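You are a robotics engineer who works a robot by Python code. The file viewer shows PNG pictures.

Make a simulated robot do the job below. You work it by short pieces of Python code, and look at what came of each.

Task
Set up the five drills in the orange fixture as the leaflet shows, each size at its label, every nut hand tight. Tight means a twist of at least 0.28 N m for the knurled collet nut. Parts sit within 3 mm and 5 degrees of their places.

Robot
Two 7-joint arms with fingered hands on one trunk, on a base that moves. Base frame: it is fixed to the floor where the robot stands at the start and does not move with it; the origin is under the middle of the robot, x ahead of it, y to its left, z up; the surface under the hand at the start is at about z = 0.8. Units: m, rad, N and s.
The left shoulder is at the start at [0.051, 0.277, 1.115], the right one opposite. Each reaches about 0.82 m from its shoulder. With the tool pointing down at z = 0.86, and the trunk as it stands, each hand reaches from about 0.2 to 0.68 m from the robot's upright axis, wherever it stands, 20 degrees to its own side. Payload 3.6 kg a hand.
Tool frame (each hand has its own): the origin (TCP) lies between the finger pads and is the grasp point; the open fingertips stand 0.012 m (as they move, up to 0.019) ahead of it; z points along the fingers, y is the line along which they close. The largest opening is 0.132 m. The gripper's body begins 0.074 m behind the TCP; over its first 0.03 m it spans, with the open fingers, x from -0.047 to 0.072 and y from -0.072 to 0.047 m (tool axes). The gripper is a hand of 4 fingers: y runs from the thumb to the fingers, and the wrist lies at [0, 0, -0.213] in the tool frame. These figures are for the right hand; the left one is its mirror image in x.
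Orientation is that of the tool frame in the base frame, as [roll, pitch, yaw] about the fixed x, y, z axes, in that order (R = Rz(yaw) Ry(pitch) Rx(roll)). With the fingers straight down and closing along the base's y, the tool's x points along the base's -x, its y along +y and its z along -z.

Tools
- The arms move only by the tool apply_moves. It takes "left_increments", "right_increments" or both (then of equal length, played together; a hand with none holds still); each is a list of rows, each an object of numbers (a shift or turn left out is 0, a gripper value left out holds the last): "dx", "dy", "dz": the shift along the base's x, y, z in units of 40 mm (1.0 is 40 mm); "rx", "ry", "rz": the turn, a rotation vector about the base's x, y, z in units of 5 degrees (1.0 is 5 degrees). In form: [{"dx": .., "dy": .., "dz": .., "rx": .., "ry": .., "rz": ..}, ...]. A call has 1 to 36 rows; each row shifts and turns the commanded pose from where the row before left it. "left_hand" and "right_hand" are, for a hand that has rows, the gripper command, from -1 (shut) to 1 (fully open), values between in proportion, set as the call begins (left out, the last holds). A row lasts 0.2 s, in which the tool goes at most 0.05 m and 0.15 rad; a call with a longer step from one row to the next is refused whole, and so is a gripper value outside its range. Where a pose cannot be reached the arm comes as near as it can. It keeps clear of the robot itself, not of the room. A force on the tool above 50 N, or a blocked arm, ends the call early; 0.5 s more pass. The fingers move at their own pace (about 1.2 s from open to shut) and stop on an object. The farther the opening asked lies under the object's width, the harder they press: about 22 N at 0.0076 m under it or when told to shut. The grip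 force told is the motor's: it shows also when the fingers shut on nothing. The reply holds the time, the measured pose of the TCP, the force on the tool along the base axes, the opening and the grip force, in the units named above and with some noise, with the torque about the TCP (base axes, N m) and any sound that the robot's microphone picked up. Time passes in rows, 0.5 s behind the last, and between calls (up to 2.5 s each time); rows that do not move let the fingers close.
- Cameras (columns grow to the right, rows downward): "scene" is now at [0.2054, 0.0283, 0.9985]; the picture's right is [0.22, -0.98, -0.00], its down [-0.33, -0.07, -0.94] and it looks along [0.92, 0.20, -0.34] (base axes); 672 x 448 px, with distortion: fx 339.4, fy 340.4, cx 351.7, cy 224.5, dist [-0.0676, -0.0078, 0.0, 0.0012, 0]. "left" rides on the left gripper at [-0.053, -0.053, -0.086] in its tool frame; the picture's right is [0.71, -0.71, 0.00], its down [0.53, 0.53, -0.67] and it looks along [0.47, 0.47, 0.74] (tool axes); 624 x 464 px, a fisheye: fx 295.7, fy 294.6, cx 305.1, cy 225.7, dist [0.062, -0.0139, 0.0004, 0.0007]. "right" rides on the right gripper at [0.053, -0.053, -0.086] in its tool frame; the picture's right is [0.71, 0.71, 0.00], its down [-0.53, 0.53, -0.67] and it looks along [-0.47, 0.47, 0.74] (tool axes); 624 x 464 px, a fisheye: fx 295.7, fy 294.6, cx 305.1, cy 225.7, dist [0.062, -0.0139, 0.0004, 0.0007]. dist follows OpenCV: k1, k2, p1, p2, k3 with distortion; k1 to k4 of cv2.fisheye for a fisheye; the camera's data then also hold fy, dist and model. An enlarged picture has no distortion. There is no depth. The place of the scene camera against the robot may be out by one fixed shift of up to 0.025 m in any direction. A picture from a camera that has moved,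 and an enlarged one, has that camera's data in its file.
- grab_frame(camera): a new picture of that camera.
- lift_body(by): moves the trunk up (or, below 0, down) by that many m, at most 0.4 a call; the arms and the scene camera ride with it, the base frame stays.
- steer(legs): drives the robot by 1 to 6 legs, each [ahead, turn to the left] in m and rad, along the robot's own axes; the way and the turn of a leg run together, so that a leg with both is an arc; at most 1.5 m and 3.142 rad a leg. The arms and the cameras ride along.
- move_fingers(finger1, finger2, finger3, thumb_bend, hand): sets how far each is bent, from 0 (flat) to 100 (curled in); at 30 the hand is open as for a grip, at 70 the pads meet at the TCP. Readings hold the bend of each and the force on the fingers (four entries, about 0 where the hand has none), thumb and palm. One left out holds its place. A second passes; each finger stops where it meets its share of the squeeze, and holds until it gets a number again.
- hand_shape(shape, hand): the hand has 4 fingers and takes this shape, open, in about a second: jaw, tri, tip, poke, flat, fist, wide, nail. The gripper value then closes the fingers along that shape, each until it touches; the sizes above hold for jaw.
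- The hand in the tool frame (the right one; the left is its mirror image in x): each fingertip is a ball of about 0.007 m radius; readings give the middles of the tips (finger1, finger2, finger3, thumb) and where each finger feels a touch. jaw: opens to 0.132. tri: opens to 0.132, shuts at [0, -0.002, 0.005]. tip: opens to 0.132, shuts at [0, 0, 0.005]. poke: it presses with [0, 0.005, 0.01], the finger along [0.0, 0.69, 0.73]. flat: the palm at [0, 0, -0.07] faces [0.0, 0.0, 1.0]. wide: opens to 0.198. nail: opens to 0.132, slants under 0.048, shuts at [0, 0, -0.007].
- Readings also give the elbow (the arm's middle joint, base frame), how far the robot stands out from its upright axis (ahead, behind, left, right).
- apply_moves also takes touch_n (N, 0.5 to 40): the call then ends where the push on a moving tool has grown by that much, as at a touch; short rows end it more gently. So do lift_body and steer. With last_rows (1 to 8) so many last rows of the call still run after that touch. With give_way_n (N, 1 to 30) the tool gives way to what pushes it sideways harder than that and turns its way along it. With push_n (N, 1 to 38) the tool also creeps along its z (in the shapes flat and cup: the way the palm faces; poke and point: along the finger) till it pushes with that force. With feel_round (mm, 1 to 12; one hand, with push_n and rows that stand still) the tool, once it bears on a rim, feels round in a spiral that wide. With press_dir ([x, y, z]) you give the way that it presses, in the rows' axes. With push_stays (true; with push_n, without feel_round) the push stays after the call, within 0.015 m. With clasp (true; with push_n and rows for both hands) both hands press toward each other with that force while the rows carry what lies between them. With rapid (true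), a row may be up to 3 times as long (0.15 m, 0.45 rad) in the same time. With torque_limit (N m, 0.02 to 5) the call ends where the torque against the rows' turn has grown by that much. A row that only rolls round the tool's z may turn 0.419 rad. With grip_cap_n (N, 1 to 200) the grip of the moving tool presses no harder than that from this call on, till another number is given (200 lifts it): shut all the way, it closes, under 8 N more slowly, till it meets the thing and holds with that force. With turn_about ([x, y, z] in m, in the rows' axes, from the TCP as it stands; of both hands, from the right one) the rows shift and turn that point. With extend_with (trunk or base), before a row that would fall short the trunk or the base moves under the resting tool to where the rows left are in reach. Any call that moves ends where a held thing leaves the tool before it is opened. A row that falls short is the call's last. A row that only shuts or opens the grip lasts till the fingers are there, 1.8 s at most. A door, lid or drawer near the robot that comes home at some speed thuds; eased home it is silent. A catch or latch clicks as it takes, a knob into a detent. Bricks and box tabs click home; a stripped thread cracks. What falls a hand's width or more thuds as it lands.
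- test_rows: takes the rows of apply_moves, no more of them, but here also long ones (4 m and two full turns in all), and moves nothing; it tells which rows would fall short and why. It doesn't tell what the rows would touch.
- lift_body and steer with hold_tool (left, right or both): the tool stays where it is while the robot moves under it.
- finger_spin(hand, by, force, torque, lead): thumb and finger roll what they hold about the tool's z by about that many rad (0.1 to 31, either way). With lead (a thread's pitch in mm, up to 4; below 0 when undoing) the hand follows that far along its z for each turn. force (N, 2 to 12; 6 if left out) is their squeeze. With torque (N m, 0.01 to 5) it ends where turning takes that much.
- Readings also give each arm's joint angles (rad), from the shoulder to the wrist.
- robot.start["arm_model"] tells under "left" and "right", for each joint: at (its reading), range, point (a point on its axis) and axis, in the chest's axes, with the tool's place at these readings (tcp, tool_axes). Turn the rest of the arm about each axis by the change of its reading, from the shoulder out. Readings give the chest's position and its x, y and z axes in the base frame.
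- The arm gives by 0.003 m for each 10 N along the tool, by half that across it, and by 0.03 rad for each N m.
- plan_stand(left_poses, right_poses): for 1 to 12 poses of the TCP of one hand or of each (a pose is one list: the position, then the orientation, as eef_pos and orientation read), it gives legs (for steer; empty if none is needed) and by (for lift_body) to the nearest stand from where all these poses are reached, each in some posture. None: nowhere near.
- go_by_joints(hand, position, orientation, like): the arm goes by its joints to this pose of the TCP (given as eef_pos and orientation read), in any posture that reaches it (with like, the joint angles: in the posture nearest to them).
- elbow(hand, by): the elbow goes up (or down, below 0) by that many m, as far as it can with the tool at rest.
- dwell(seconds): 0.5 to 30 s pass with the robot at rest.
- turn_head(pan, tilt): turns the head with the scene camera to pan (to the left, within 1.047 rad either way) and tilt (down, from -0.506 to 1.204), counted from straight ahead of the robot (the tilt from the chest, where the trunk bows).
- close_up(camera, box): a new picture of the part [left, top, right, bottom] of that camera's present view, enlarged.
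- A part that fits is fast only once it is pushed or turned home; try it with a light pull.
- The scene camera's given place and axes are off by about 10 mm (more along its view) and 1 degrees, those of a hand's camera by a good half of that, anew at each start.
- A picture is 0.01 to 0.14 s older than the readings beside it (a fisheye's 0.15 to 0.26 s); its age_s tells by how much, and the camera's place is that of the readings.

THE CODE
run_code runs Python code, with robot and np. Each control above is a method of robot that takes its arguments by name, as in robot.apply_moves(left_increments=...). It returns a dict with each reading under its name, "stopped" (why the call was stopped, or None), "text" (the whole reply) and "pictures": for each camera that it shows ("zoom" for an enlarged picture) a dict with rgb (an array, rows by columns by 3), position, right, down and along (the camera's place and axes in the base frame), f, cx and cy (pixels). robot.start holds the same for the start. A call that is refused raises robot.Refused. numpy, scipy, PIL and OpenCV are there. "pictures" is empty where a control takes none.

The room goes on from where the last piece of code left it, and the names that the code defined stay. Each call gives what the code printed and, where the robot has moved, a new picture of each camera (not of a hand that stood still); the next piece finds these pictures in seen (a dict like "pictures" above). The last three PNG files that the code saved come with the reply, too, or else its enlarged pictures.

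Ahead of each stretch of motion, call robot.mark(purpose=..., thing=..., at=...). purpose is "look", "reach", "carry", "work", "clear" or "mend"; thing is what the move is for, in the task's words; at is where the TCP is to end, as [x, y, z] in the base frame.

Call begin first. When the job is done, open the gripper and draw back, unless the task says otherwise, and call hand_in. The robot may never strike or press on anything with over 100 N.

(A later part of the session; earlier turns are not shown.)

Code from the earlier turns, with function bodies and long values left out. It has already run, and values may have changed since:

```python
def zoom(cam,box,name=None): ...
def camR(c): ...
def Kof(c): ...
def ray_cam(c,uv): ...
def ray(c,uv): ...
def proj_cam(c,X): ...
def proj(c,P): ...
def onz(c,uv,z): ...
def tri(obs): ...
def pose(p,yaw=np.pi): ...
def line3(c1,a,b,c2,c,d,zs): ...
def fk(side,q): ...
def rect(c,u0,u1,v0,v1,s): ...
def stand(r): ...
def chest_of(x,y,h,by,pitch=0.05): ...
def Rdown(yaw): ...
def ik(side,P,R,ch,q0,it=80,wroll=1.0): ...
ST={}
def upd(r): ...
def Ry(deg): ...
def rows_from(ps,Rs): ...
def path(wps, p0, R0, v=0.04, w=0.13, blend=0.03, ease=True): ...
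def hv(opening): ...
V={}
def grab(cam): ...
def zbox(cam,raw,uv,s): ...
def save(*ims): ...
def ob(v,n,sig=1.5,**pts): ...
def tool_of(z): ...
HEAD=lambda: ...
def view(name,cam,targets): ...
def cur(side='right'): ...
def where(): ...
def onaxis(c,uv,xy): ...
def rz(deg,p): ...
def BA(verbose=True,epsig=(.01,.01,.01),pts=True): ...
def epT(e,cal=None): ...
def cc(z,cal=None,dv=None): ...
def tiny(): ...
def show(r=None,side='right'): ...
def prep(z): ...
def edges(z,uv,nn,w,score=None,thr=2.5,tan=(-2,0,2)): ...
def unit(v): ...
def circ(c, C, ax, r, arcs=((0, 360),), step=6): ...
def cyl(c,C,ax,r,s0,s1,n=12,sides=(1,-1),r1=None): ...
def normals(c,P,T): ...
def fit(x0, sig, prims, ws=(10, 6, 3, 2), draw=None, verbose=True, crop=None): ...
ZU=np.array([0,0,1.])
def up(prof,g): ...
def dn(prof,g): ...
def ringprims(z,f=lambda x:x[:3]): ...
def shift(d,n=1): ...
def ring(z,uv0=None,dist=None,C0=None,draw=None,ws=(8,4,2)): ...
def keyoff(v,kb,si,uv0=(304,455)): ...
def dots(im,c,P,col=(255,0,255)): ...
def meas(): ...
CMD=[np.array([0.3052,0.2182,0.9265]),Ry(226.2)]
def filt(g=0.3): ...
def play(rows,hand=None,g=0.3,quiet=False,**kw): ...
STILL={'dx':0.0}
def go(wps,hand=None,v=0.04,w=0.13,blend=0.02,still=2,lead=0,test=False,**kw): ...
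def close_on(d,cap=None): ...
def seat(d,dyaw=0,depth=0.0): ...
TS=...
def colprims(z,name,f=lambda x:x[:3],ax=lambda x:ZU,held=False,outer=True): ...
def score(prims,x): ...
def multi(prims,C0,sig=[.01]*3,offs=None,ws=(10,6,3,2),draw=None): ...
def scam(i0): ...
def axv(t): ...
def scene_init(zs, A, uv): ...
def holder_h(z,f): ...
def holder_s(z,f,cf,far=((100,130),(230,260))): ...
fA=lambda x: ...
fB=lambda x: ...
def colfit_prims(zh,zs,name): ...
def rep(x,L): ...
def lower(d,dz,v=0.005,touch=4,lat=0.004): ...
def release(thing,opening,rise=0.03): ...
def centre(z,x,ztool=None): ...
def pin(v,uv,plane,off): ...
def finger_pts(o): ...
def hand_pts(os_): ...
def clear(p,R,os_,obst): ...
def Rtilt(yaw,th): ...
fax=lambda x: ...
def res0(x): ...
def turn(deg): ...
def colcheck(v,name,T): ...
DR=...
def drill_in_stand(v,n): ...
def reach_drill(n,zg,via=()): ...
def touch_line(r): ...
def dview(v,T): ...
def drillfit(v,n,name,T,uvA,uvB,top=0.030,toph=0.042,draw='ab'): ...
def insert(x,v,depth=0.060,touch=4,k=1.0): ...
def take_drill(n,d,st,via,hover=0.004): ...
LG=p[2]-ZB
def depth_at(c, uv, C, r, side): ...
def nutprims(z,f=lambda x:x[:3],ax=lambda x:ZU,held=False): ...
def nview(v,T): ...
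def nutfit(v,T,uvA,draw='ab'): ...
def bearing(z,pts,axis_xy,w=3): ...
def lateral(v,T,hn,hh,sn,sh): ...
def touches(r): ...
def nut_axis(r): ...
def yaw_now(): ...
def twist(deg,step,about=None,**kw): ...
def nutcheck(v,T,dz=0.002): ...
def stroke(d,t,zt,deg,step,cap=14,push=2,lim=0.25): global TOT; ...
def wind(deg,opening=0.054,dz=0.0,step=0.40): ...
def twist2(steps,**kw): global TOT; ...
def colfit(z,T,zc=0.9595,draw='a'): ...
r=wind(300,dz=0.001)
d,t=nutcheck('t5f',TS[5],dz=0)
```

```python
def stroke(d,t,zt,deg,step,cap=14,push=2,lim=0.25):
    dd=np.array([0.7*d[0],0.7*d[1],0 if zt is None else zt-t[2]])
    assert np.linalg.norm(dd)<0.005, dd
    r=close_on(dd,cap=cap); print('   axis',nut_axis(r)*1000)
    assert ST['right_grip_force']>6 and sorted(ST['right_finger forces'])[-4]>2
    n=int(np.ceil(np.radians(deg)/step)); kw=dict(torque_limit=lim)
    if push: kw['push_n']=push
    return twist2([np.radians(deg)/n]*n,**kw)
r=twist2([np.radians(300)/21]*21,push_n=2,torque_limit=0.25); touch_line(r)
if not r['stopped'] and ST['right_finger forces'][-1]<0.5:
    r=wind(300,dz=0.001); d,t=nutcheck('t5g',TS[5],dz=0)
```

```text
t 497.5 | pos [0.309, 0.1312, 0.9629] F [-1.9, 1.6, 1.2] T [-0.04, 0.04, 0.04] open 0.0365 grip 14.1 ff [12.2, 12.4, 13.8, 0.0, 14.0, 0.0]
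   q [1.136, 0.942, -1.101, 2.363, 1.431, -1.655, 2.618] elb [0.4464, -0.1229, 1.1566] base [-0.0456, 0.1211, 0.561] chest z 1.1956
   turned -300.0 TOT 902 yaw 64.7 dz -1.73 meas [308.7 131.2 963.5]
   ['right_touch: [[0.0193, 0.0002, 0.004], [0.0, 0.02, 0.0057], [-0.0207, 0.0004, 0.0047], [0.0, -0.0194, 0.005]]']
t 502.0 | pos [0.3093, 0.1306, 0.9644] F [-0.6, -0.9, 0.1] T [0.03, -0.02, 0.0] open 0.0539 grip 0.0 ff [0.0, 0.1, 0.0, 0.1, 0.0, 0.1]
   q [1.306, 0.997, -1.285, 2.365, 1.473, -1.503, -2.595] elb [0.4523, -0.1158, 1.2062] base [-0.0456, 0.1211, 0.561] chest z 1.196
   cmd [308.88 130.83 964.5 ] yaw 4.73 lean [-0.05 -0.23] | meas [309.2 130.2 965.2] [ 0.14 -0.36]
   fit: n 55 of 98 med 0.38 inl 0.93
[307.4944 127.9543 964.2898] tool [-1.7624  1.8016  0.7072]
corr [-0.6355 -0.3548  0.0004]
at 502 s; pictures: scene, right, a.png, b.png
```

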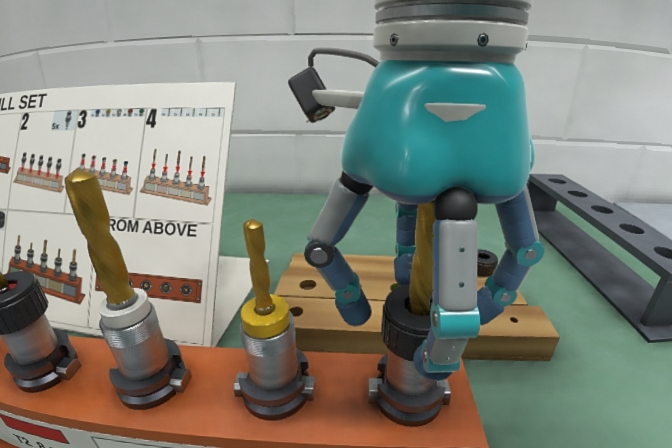

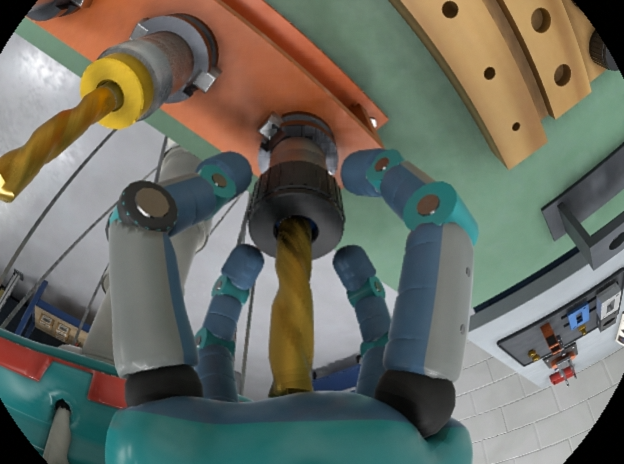

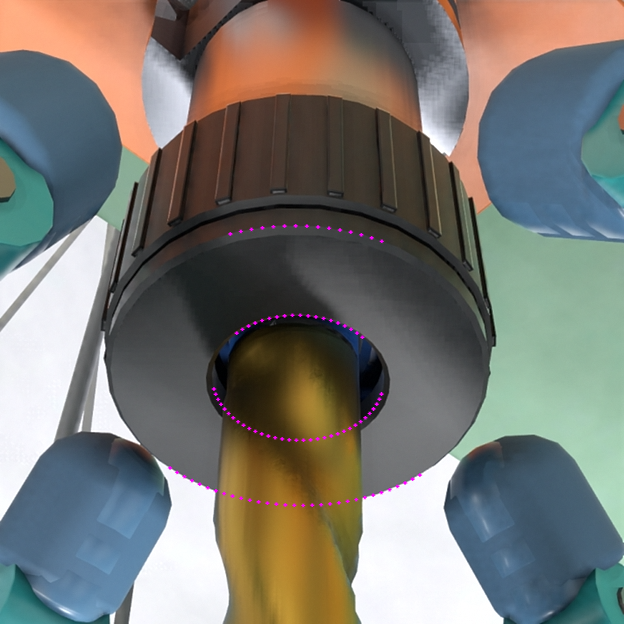

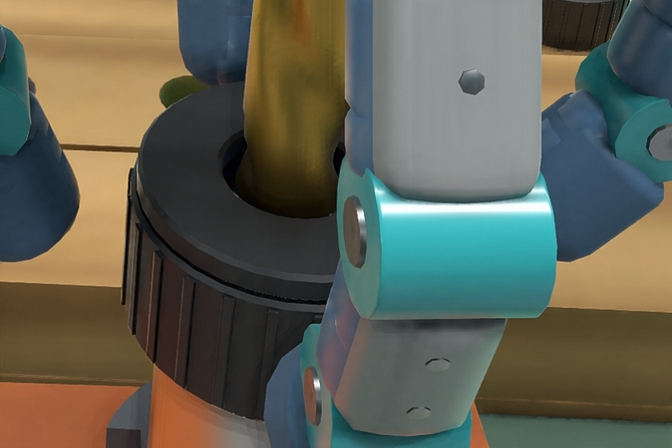

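```python
r=stroke(d,t,None,300,0.22); touch_line(r); tiny()
```

```text
t 503.3 | pos [0.3097, 0.1303, 0.964] F [-0.5, 1.0, -1.0] T [0.03, -0.02, -0.01] open 0.037 grip 10.4 ff [3.8, 4.3, 4.6, 0.0, 4.4, 0.0]
   q [1.304, 0.997, -1.285, 2.365, 1.473, -1.501, -2.599] elb [0.4523, -0.1158, 1.2062] base [-0.0456, 0.1211, 0.561] chest z 1.196
   cmd [309.11 130.58 964.58] yaw 4.71 lean [ 0.   -0.27] | meas [309.6 130.  964.8] [ 0.12 -0.37]
   tips [[0.0241, 0.0003, 0.0054], [-0.0002, 0.0252, 0.0047], [-0.0263, 0.0001, 0.0051], [-0.0002, -0.0238, 0.0049]]
   axis [-0.6012 -0.0605]
t 508.6 | pos [0.3076, 0.1318, 0.9615] F [-2.5, 1.1, 0.8] T [0.05, -0.04, 0.02] open 0.0364 grip 13.9 ff [11.6, 13.0, 13.0, 0.0, 14.2, 0.0]
   q [1.077, 0.918, -1.04, 2.363, 1.407, -1.705, 2.613] elb [0.4424, -0.1242, 1.1388] base [-0.0456, 0.1211, 0.561] chest z 1.196
   turned -300.0 TOT 1202 yaw 64.4 dz -2.83 meas [308.  130.8 961.9]
   ['right_touch: [[0.0188, -0.0004, 0.0053], [0.0, 0.0193, 0.0047], [-0.021, -0.0002, 0.0052], [-0.0004, -0.02, 0.0056]]']
at 509 s; pictures: scene, right, t.png
```

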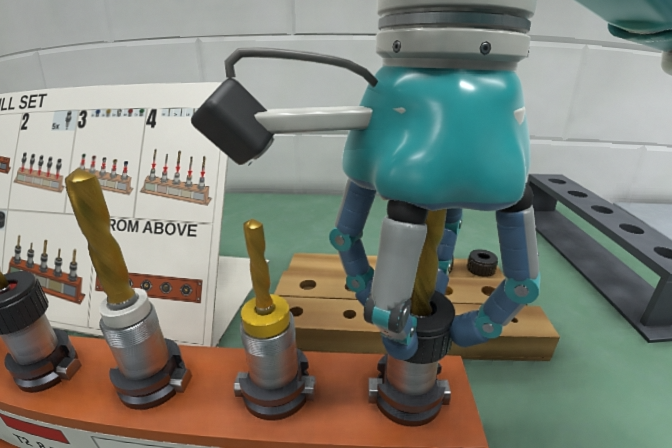

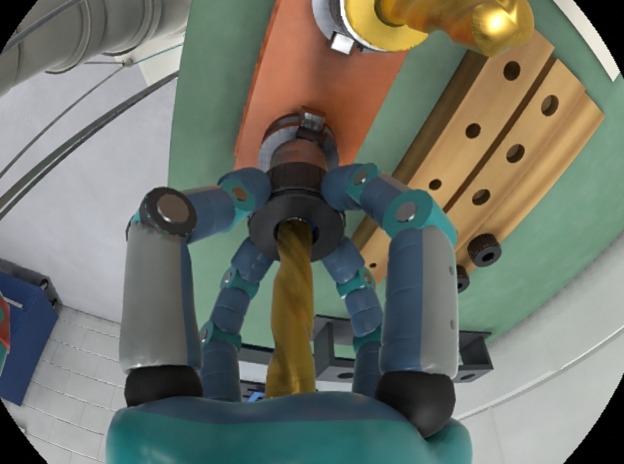

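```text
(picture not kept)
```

```python
view('S3m','scene',{'c':((*TS[3],0.995),170),'tip':((*TS[3],1.035),60),'col':((*TS[3],0.955),70)})
save(V['S3m']['c'],V['S3m']['tip'],V['S3m']['col'])
print(DR, LG)
s=V['St5a']['c']; c=cc(s); print('T5 tip',onaxis(c,(298,268),TS[5]+[0.0005,0.0005]),'nut bottom near edge',onz(c,(310,231),1.0455),c['position'])
```

```text
{8: (0.4443, -0.0012, 0.906), 10: (0.4439, 0.0587, 0.916), 12: (0.4435, 0.1187, 0.9265), 14: (0.4432, 0.1787, 0.934), 16: (0.4429, 0.2387, 0.943)} 0.08619521678339626
T5 tip (np.float64(1.0336636061644415), np.float64(0.005054857168455214)) nut bottom near edge [0.2925 0.1378 1.0455] [0.1581 0.1661 1.089 ]
at 509 s; pictures: a.png, b.png, c.png
```

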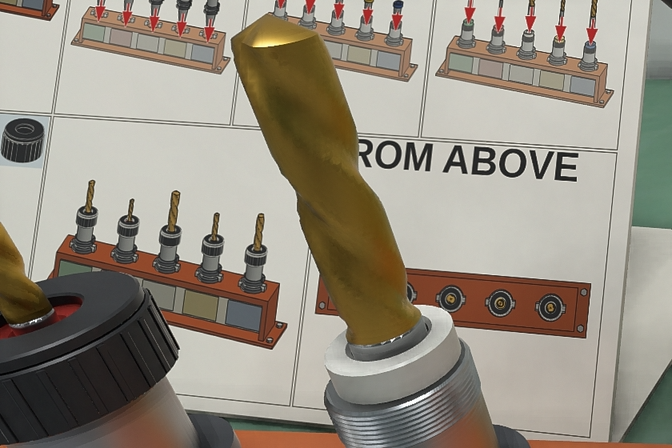

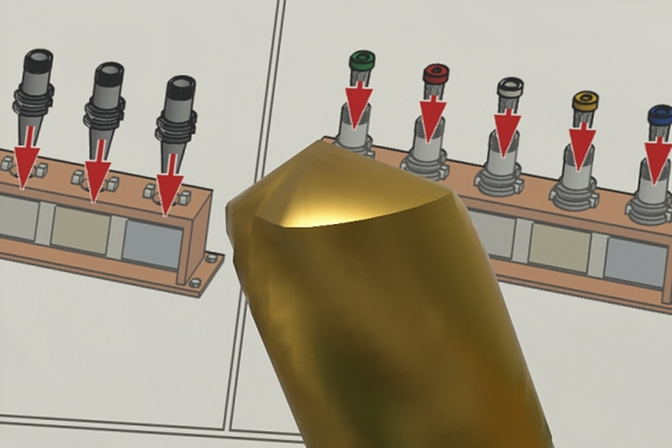

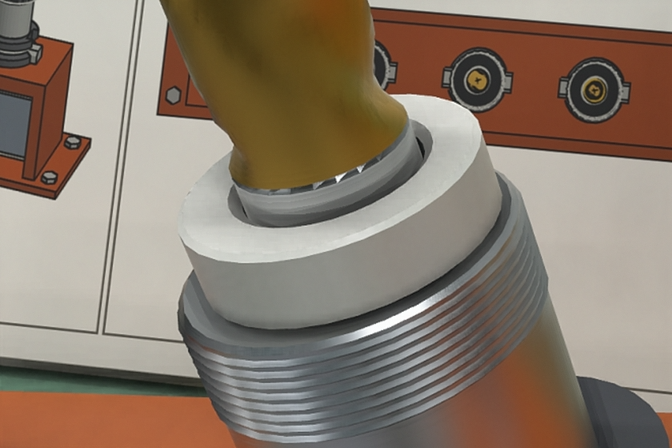

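```python
z=V['S3m']['col']; c=cc(z)
C0=onz(c,(330,178),0.9595)
pr=[(z,lambda x,c:circ(c,x[:3],ZU,0.01369,arcs=((-125,126),),step=5))]
x=multi(pr,C0,sig=[.01]*3,draw='a'); print(x*1000)
zt=V['S3m']['tip']; print(onaxis(cc(zt),(323,139),x[:2]), 'rel',(onaxis(cc(zt),(323,139),x[:2])[0]-x[2])*1000)
b,w=bearing(z,[(180,320),(547,280)],x[:2]); print('holder width',w*1000)
# T5 from the picture before the nut went on
z5=V['S5']['c']; c5=cc(z5); C5=onz(c5,(276,372),0.9595)
pr5=[(z5,lambda x,c:circ(c,x[:3],ZU,0.01369,arcs=((-140,141),),step=5))]
x5=multi(pr5,C5,sig=[.01]*3,draw='b'); print(x5*1000); print('T5 tip rel',(onaxis(cc(V['St5a']['c']),(298,268),x5[:2])[0]-x5[2])*1000)
```

```text
fit: n 46 of 51 med 0.14 inl 0.96
[307.1165 313.8626 957.4162]
(np.float64(1.0416348299026676), np.float64(-0.0003794284000331671)) rel 84.21859822346134
holder width 31.835570918005455
   fit: n 57 of 57 med 0.08 inl 1.0
[311.158  134.9837 957.0403]
T5 tip rel 76.08840008602425
at 509 s; pictures: a.png, b.png
```

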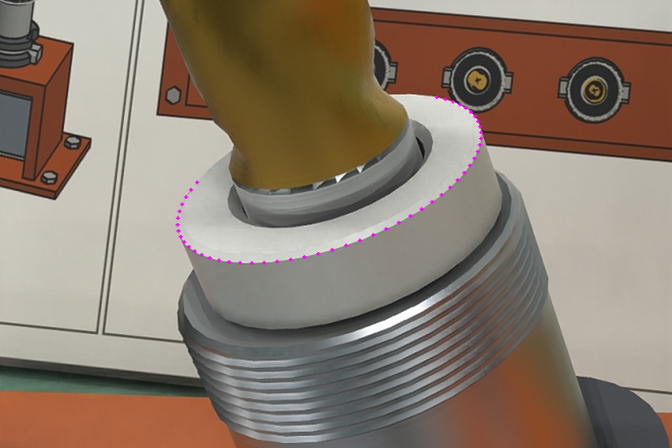

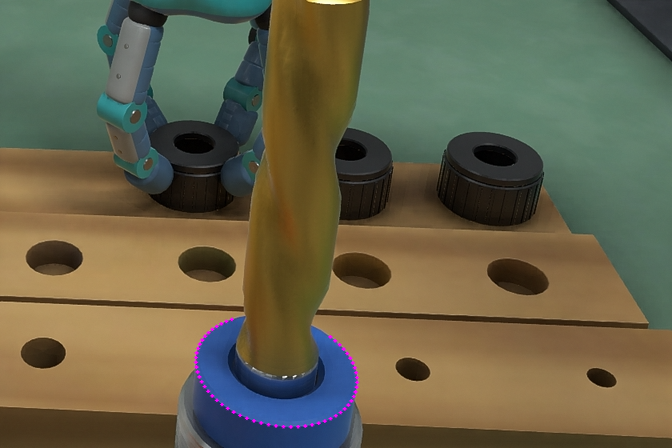

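```python
r=wind(302,dz=0.0042); d,t=nutcheck('t5h',TS[5],dz=-0.004)
print(ST['right_bend'],ST['right_fingertips'])
```

```text
t 513.1 | pos [0.3081, 0.1306, 0.9643] F [-0.3, -0.3, 0.3] T [0.0, -0.05, 0.0] open 0.0548 grip 0.0 ff [0.0, 0.0, 0.0, 0.0, 0.0, 0.0]
   q [1.262, 0.991, -1.234, 2.368, 1.464, -1.536, -2.644] elb [0.4529, -0.12, 1.1931] base [-0.0456, 0.1211, 0.561] chest z 1.196
   cmd [308.79 130.66 966.14] yaw 6.6 lean [ 0.18 -0.04] | meas [308.6 130.9 964.6] [ 0.15 -0.03]
   fit: n 53 of 98 med 0.39 inl 0.92
[307.3558 129.0358 960.4029] tool [-2.048   1.8467  3.5442]
corr [-0.8983 -0.4604 -0.0027]
[54.0, 54.0, 54.0, 53.0] [[0.034, -0.0005, 0.0052], [0.0001, 0.0332, 0.0045], [-0.0343, 0.0004, 0.0044], [0.0004, -0.0329, 0.0051]]
at 513 s; pictures: scene, right, a.png, b.png
```

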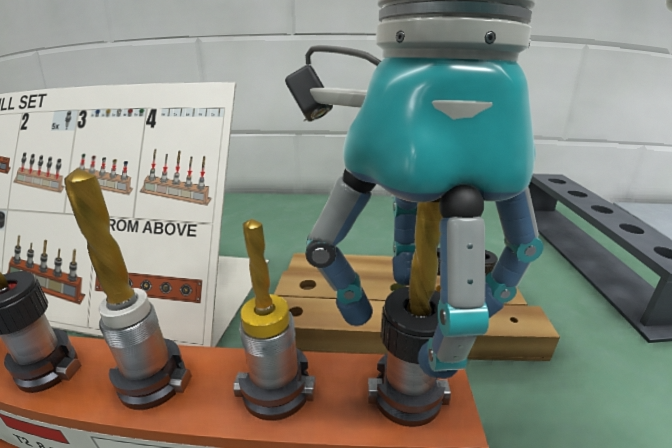

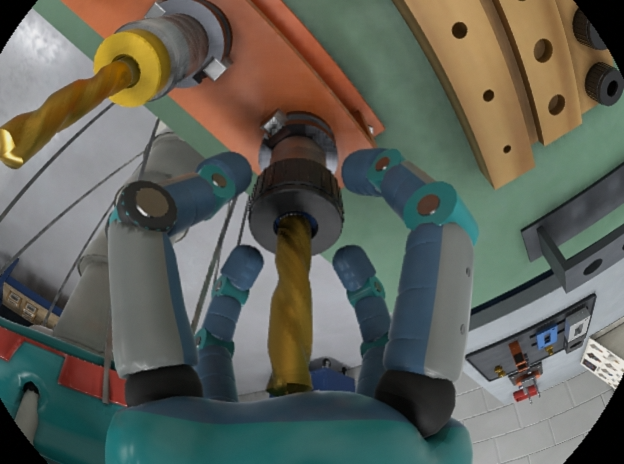

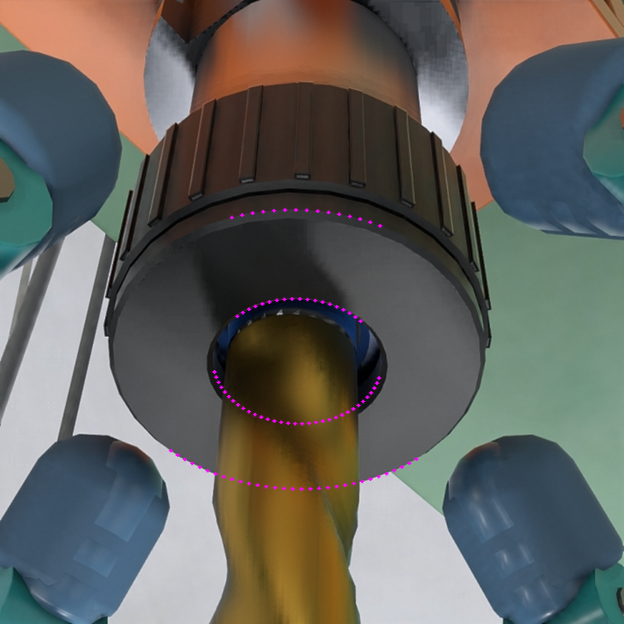

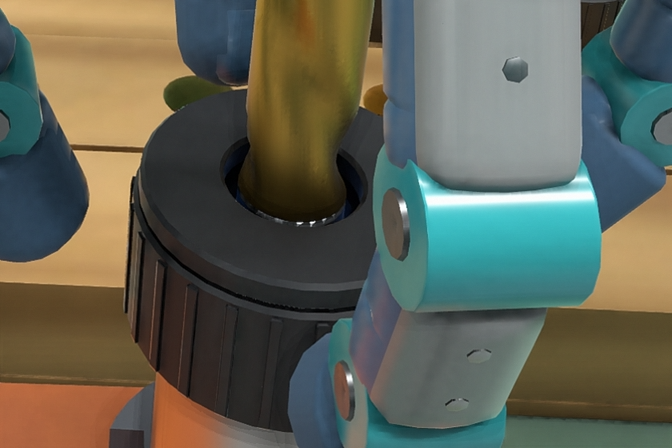

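```python
def fingers(b):
    r=upd(robot.move_fingers(finger1=b,finger2=b,finger3=b,thumb_bend=b,hand='right')); show(r); print('   bend',ST['right_bend'],'tips',ST['right_fingertips']); touch_line(r); return r
r=fingers(70)
nview('t5i',TS[5])
```

```text
t 514.4 | pos [0.3071, 0.1325, 0.9666] F [0.4, 3.6, 4.0] T [0.05, 0.03, -0.01] open 0.0184 grip 5.5 ff [1.4, 2.0, 1.5, 0.0, 6.9, 0.1]
   q [1.264, 0.991, -1.23, 2.368, 1.466, -1.536, -2.639] elb [0.4513, -0.1241, 1.1916] base [-0.0456, 0.1211, 0.561] chest z 1.1961
   bend [58.0, 56.0, 57.0, 67.0] tips [[0.025, -0.0005, 0.0089], [-0.0004, 0.0265, 0.0087], [-0.0261, -0.0002, 0.0085], [0.0005, -0.0231, 0.0111]]
   ['right_touch: [[0.0187, -0.0005, 0.0097], [0.0, 0.0214, 0.0085], [-0.0206, -0.0005, 0.0088], [0.0003, -0.0179, 0.0106]]']
at 514 s; pictures: scene, right, a.png, b.png
```

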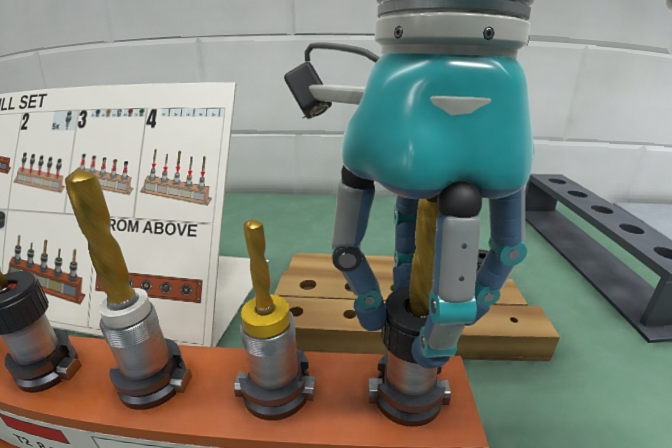

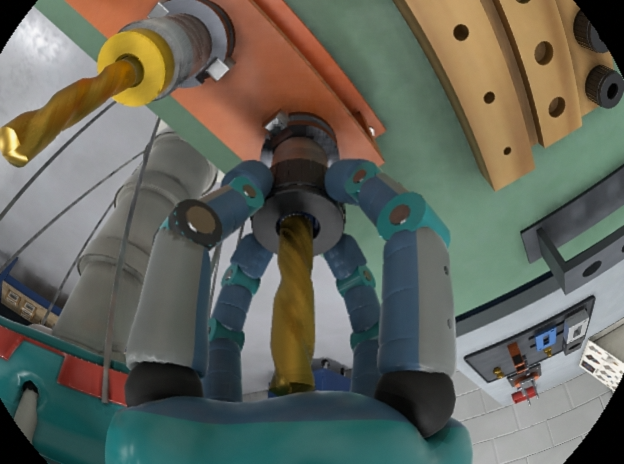

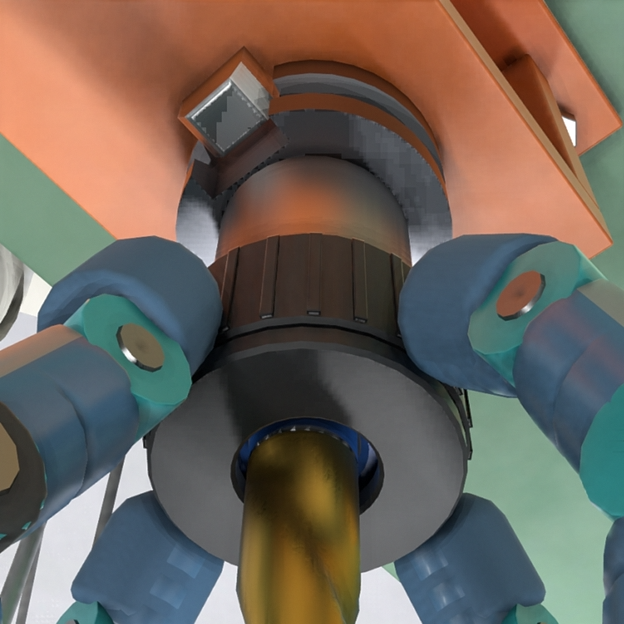

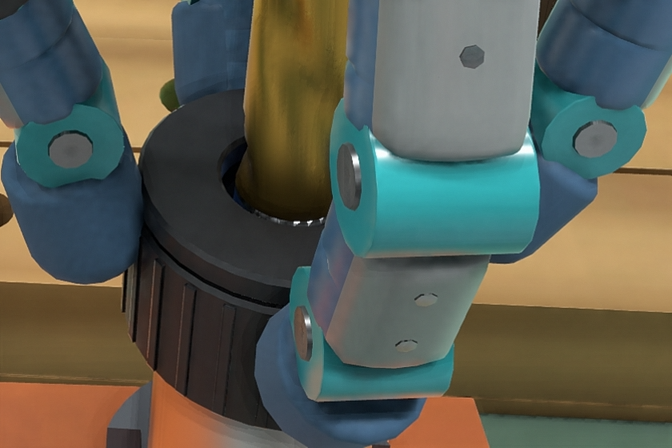

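```python
r=twist2([0.19]*17+[0.105]*19,push_n=2,torque_limit=0.15); touch_line(r); print(ST['right_bend'],ST['right_fingertips'])
nview('t5j',TS[5])
```

```text
t 522.1 | pos [0.3054, 0.1299, 0.9671] F [-2.8, -0.1, 2.0] T [-0.02, 0.02, 0.04] open 0.0093 grip 8.9 ff [1.2, 6.7, 0.8, 0.0, 9.4, 0.0]
   q [1.082, 0.92, -1.026, 2.367, 1.433, -1.714, 2.094] elb [0.4453, -0.1203, 1.1435] base [-0.0456, 0.1211, 0.561] chest z 1.1961
   >> ['stopped in row 33 (right hand): the torque grew by the amount asked; the commanded pose is now the measured one']
   turned -272.2 TOT 1474 yaw 94.4 dz 1.04 meas [305.4 129.5 967.8]
   ['right_touch: [[0.0169, 0.0034, 0.0118], [0.0004, 0.0333, 0.012], [-0.0186, 0.0033, 0.011], [-0.0007, -0.0075, 0.0081]]']
[59.0, 50.0, 58.0, 70.0] [[0.0213, -0.0005, 0.01], [-0.0003, 0.0362, 0.0122], [-0.0231, -0.0002, 0.0105], [-0.0007, -0.0114, 0.0071]]
at 522 s; pictures: scene, right, a.png, b.png
```

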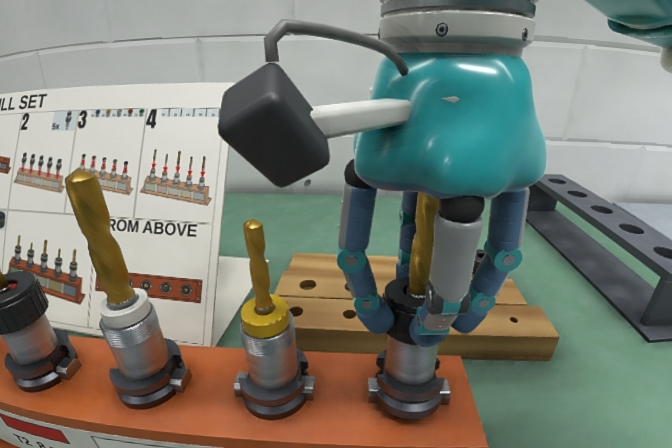

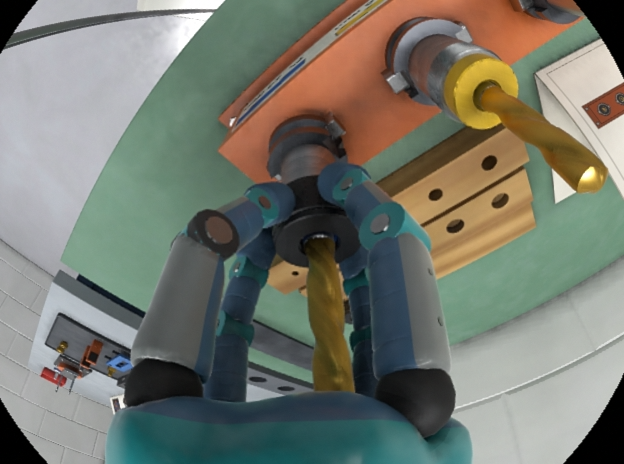

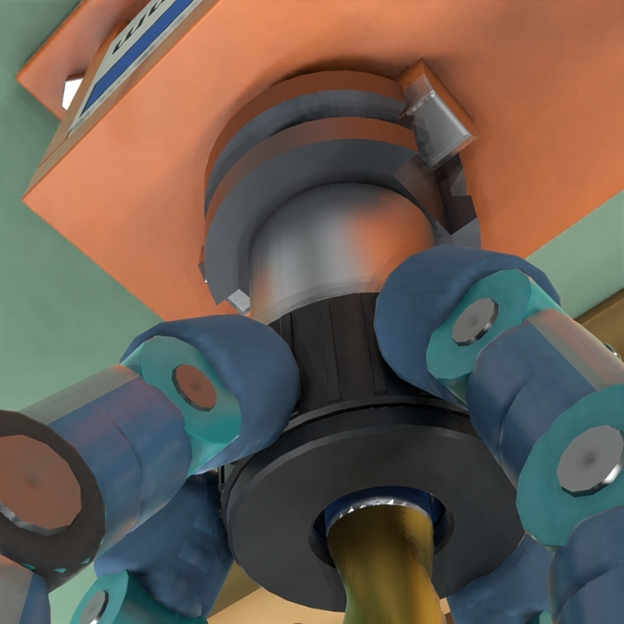

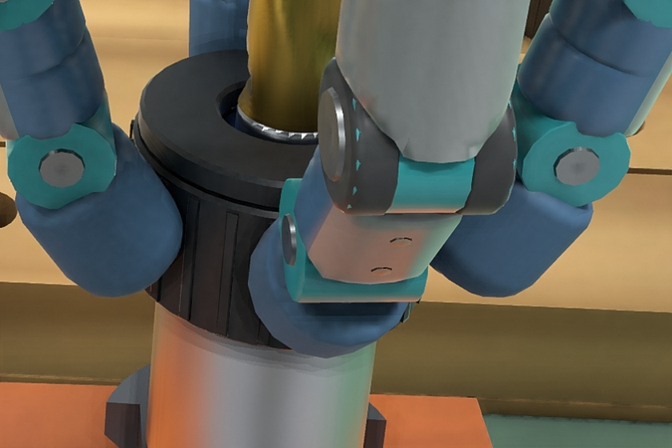

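```python
view('S5k','scene',{'c':((412,345),200),'f':((410,395),110)}); view('R5k','right',{'c':((310,150),110)})
save(V['S5k']['c'],V['S5k']['f'],V['R5k']['c'])
```

```text
at 522 s; pictures: a.png, b.png, c.png
```

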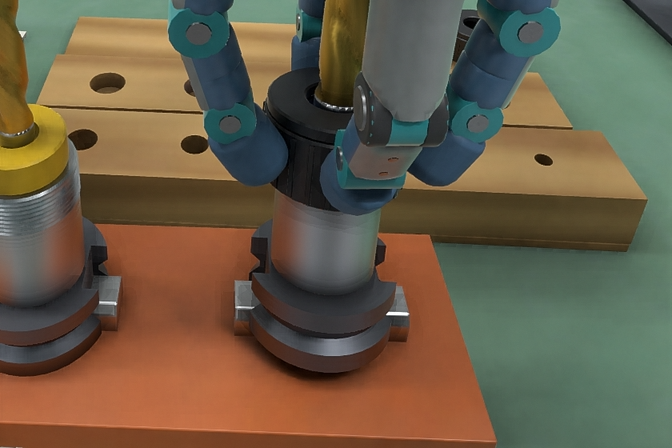

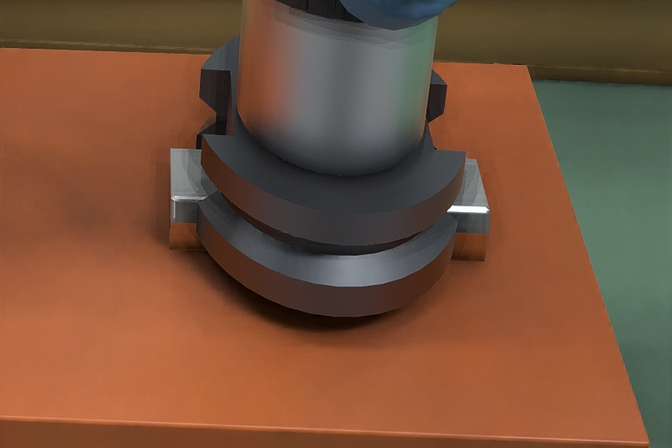

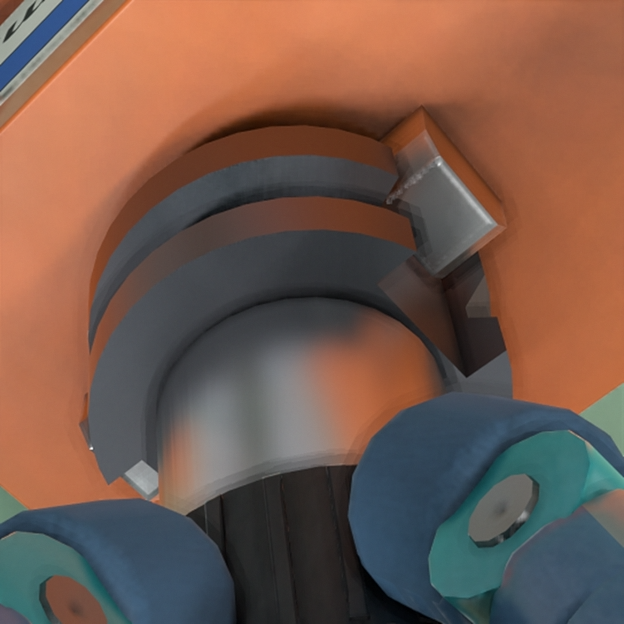

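```python
robot.mark(purpose='mend',thing='T5 holder',at=[0.3086,0.1307,0.9678])
CMD[0],CMD[1]=meas()
dd=np.array([0.3086,0.1307,CMD[0][2]])-CMD[0]; print(dd*1000)
r=play([STILL]+shift(dd,2)+[STILL],hand=hv(0.060))
view('S5l','scene',{'c':((412,345),200),'f':((410,395),110)}); view('R5l','right',{'c':((305,185),170)})
save(V['S5l']['c'],V['S5l']['f'],V['R5l']['c'])
```

```text
[3.1865 1.197  0.    ]
t 524.8 | pos [0.3109, 0.1332, 0.9644] F [0.1, -0.1, 0.2] T [-0.03, -0.03, -0.03] open 0.0611 grip 0.1 ff [0.0, 0.1, 0.1, 0.0, 0.0, 0.1]
   q [1.082, 0.922, -1.026, 2.354, 1.426, -1.712, 2.084] elb [0.4457, -0.1238, 1.1432] base [-0.0456, 0.1211, 0.561] chest z 1.196
   cmd [309.27 131.24 967.11] yaw 94.35 lean [-0.44 -0.13] | meas [310.8 132.5 965.5] [-0.32 -0.07]
at 525 s; pictures: scene, right, a.png, b.png, c.png
```

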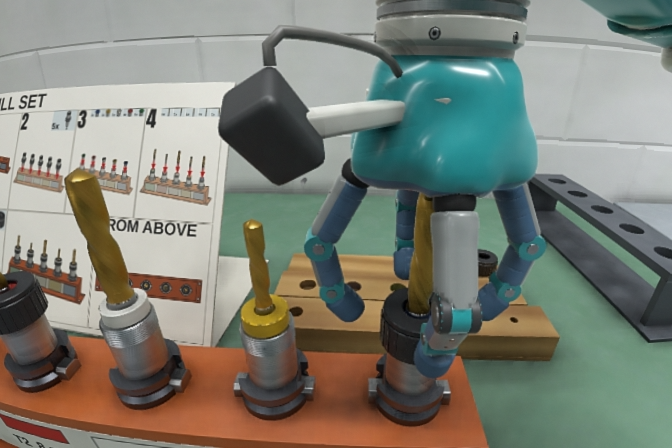

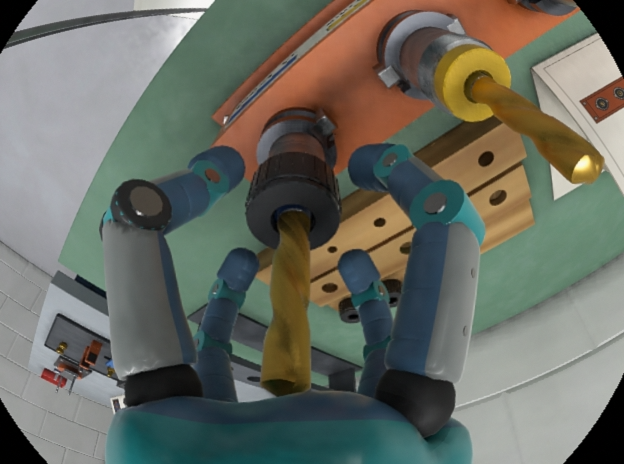

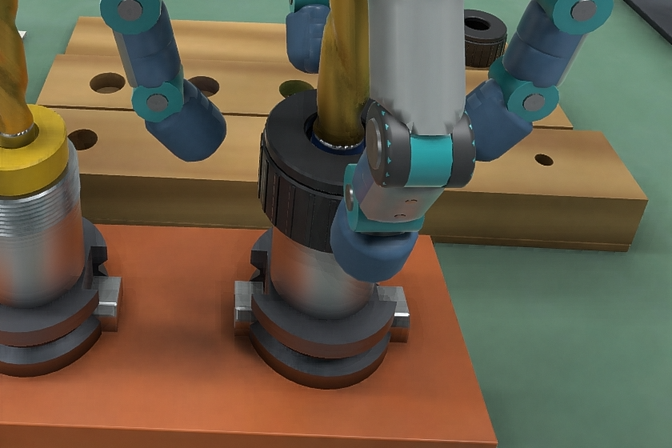

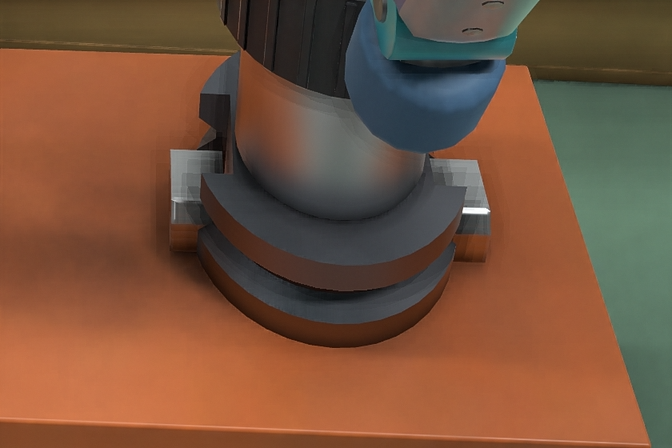

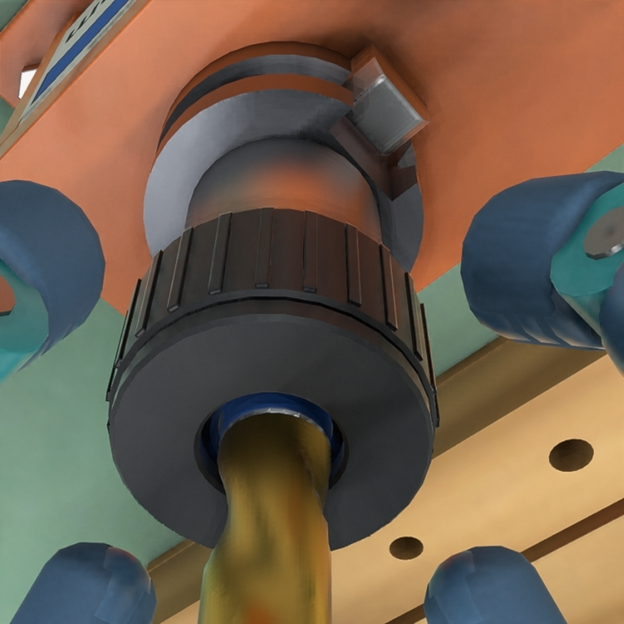

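```python
d,t=nutcheck('t5m',TS[5],dz=-0.004)
```

```text
fit: n 63 of 98 med 0.27 inl 0.95
[310.129  130.6055 960.713 ] tool [-1.1735 -0.6906  4.8741]
corr [-2.1793 -0.234   0.0123]
at 525 s; pictures: a.png, b.png
```

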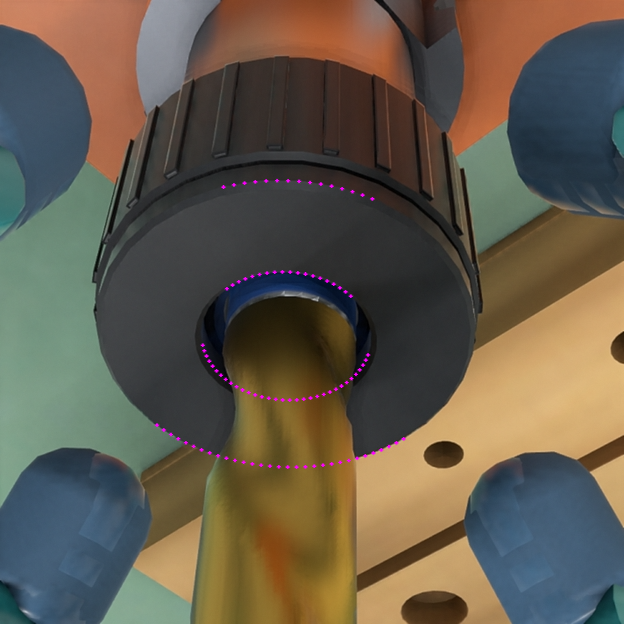

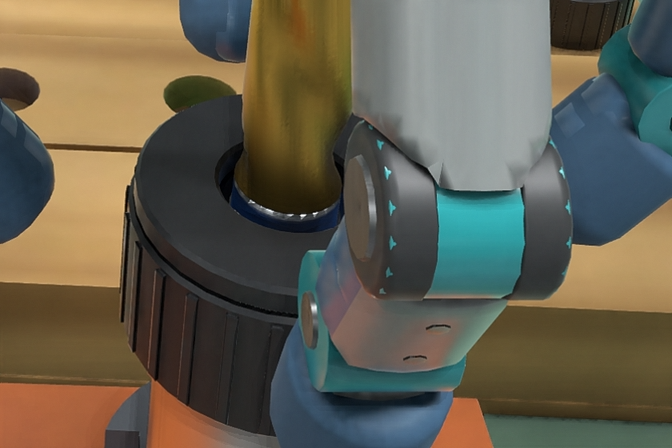

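```python
robot.mark(purpose='work',thing='collet nut on T5',at=[0.3086,0.1307,0.9625])
z0=meas()[0][2]
r=play(shift([-0.0021,-0.0006,-0.0012])+shift([0,0,-0.004],5),touch_n=2); touch_line(r)
d,t=nutcheck('t5n',TS[5],dz=-0.001)
```

```text
t 526.3 | pos [0.3086, 0.1298, 0.9599] F [0.2, -1.0, -0.4] T [0.01, 0.01, 0.02] open 0.061 grip 0.1 ff [0.0, 0.1, 0.1, 0.0, 0.1, 0.0]
   q [1.072, 0.916, -1.037, 2.36, 1.408, -1.707, 2.087] elb [0.4418, -0.1243, 1.1395] base [-0.0456, 0.1211, 0.561] chest z 1.196
   cmd [307.54 130.29 961.57] yaw 94.31 lean [-0.4  -0.12] | meas [308.4 129.5 960.8] [-0.31 -0.1 ]
   []
   fit: n 63 of 98 med 0.28 inl 0.97
[309.2421 127.9523 960.5697] tool [-1.2701  0.9563  0.0694]
corr [-0.53   -0.2088  0.0032]
at 526 s; pictures: scene, right, a.png, b.png
```

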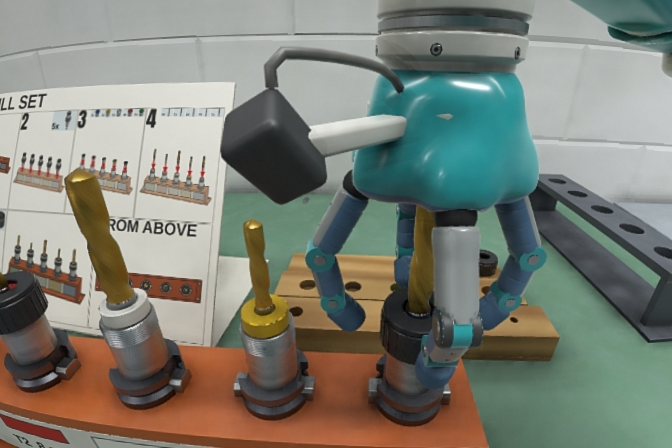

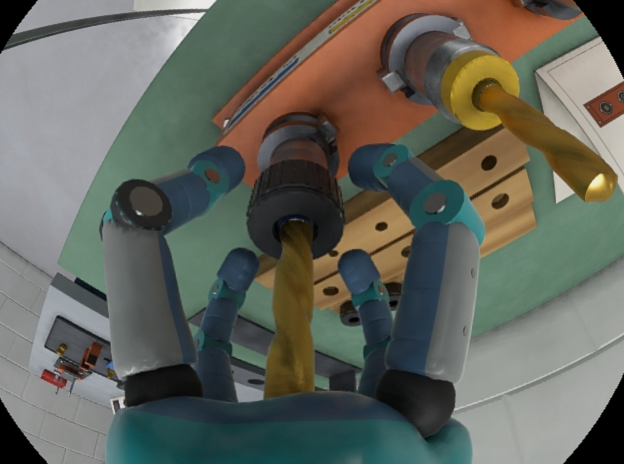

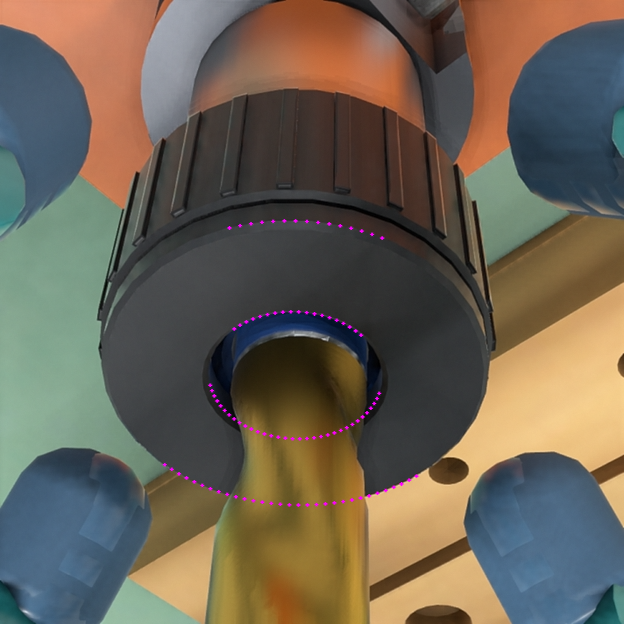

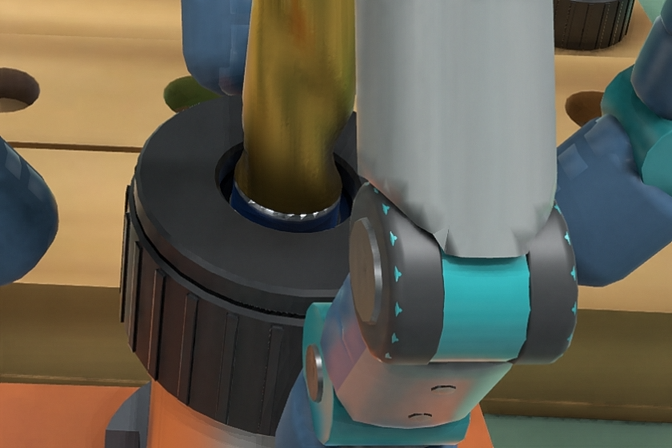

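```python
r=close_on(np.zeros(3),cap=15); print(nut_axis(r)*1000)
r=twist2([0.03]*20,torque_limit=0.3); touch_line(r); tiny()
```

```text
t 528.4 | pos [0.3081, 0.1295, 0.9595] F [-1.5, -0.2, 0.4] T [0.02, 0.04, -0.01] open 0.0356 grip 14.7 ff [12.8, 12.7, 13.6, 0.1, 14.9, 0.0]
   q [1.07, 0.918, -1.037, 2.36, 1.408, -1.707, 2.087] elb [0.4416, -0.1244, 1.14] base [-0.0456, 0.121, 0.561] chest z 1.196
   cmd [307.65 129.96 961.22] yaw 94.28 lean [-0.39 -0.12] | meas [307.9 129.2 960.4] [-0.35 -0.12]
   tips [[0.0245, 0.0003, 0.0048], [-0.0004, 0.0235, 0.0038], [-0.0225, -0.0009, 0.0052], [0.0002, -0.0221, 0.0057]]
[ 1.2987 -0.1562]
t 533.4 | pos [0.307, 0.1312, 0.9596] F [-2.9, -1.4, 1.5] T [-0.05, 0.0, 0.24] open 0.0357 grip 15.1 ff [12.9, 12.7, 14.7, 0.0, 15.7, 0.0]
   q [1.054, 0.911, -1.019, 2.36, 1.403, -1.719, 2.365] elb [0.439, -0.1244, 1.1331] base [-0.0456, 0.1211, 0.561] chest z 1.1961
   >> ['stopped in row 11 (right hand): the torque grew by the amount asked; the commanded pose is now the measured one']
   turned -16.3 TOT 1490 yaw 78.0 dz -0.3 meas [307.3 130.9 960.1]
   ['right_touch: [[0.0211, 0.001, 0.0036], [-0.0003, 0.0202, 0.0041], [-0.0193, -0.0007, 0.0052], [0.0005, -0.0203, 0.0045]]']
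at 533 s; pictures: scene, right, t.png
```

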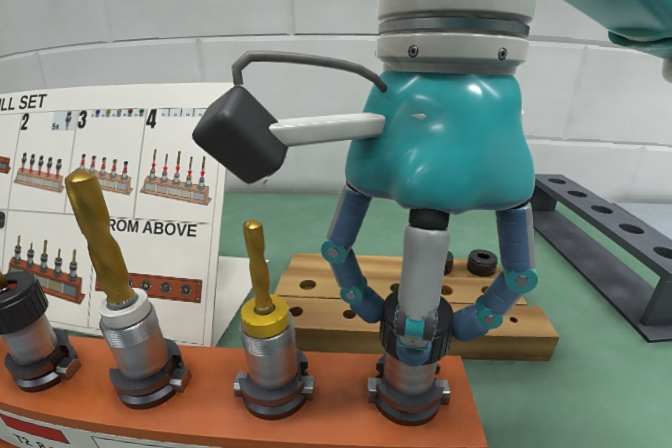

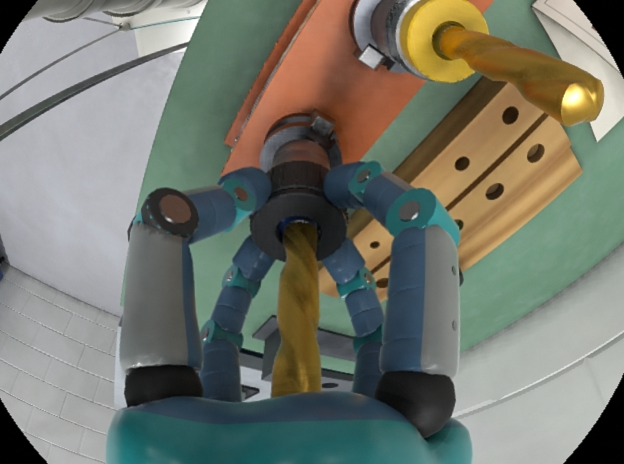

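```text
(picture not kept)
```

```python
r=play([dict(rz=-1.0/5)]*4+[STILL,STILL],torque_limit=0.35); touch_line(r)
view('S5o','scene',{'c':((412,345),200),'f':((410,395),110)}); save(V['S5o']['c'],V['S5o']['f'])
```

```text
t 535.1 | pos [0.3069, 0.1311, 0.9595] F [-1.6, -1.8, 2.3] T [-0.01, -0.01, 0.38] open 0.0359 grip 14.9 ff [13.7, 13.8, 16.3, 0.0, 16.1, 0.0]
   q [1.051, 0.909, -1.016, 2.358, 1.403, -1.723, 2.426] elb [0.439, -0.1246, 1.1342] base [-0.0456, 0.121, 0.561] chest z 1.1961
   cmd [307.41 130.13 960.16] yaw 74.13 lean [-0.45  0.06] | meas [307.1 129.9 960.3] [-0.52  0.1 ]
   ['right_touch: [[0.0214, 0.0, 0.0046], [0.0006, 0.021, 0.0043], [-0.0188, -0.0001, 0.0048], [-0.0001, -0.0204, 0.0053]]']
at 535 s; pictures: scene, right, a.png, b.png
```

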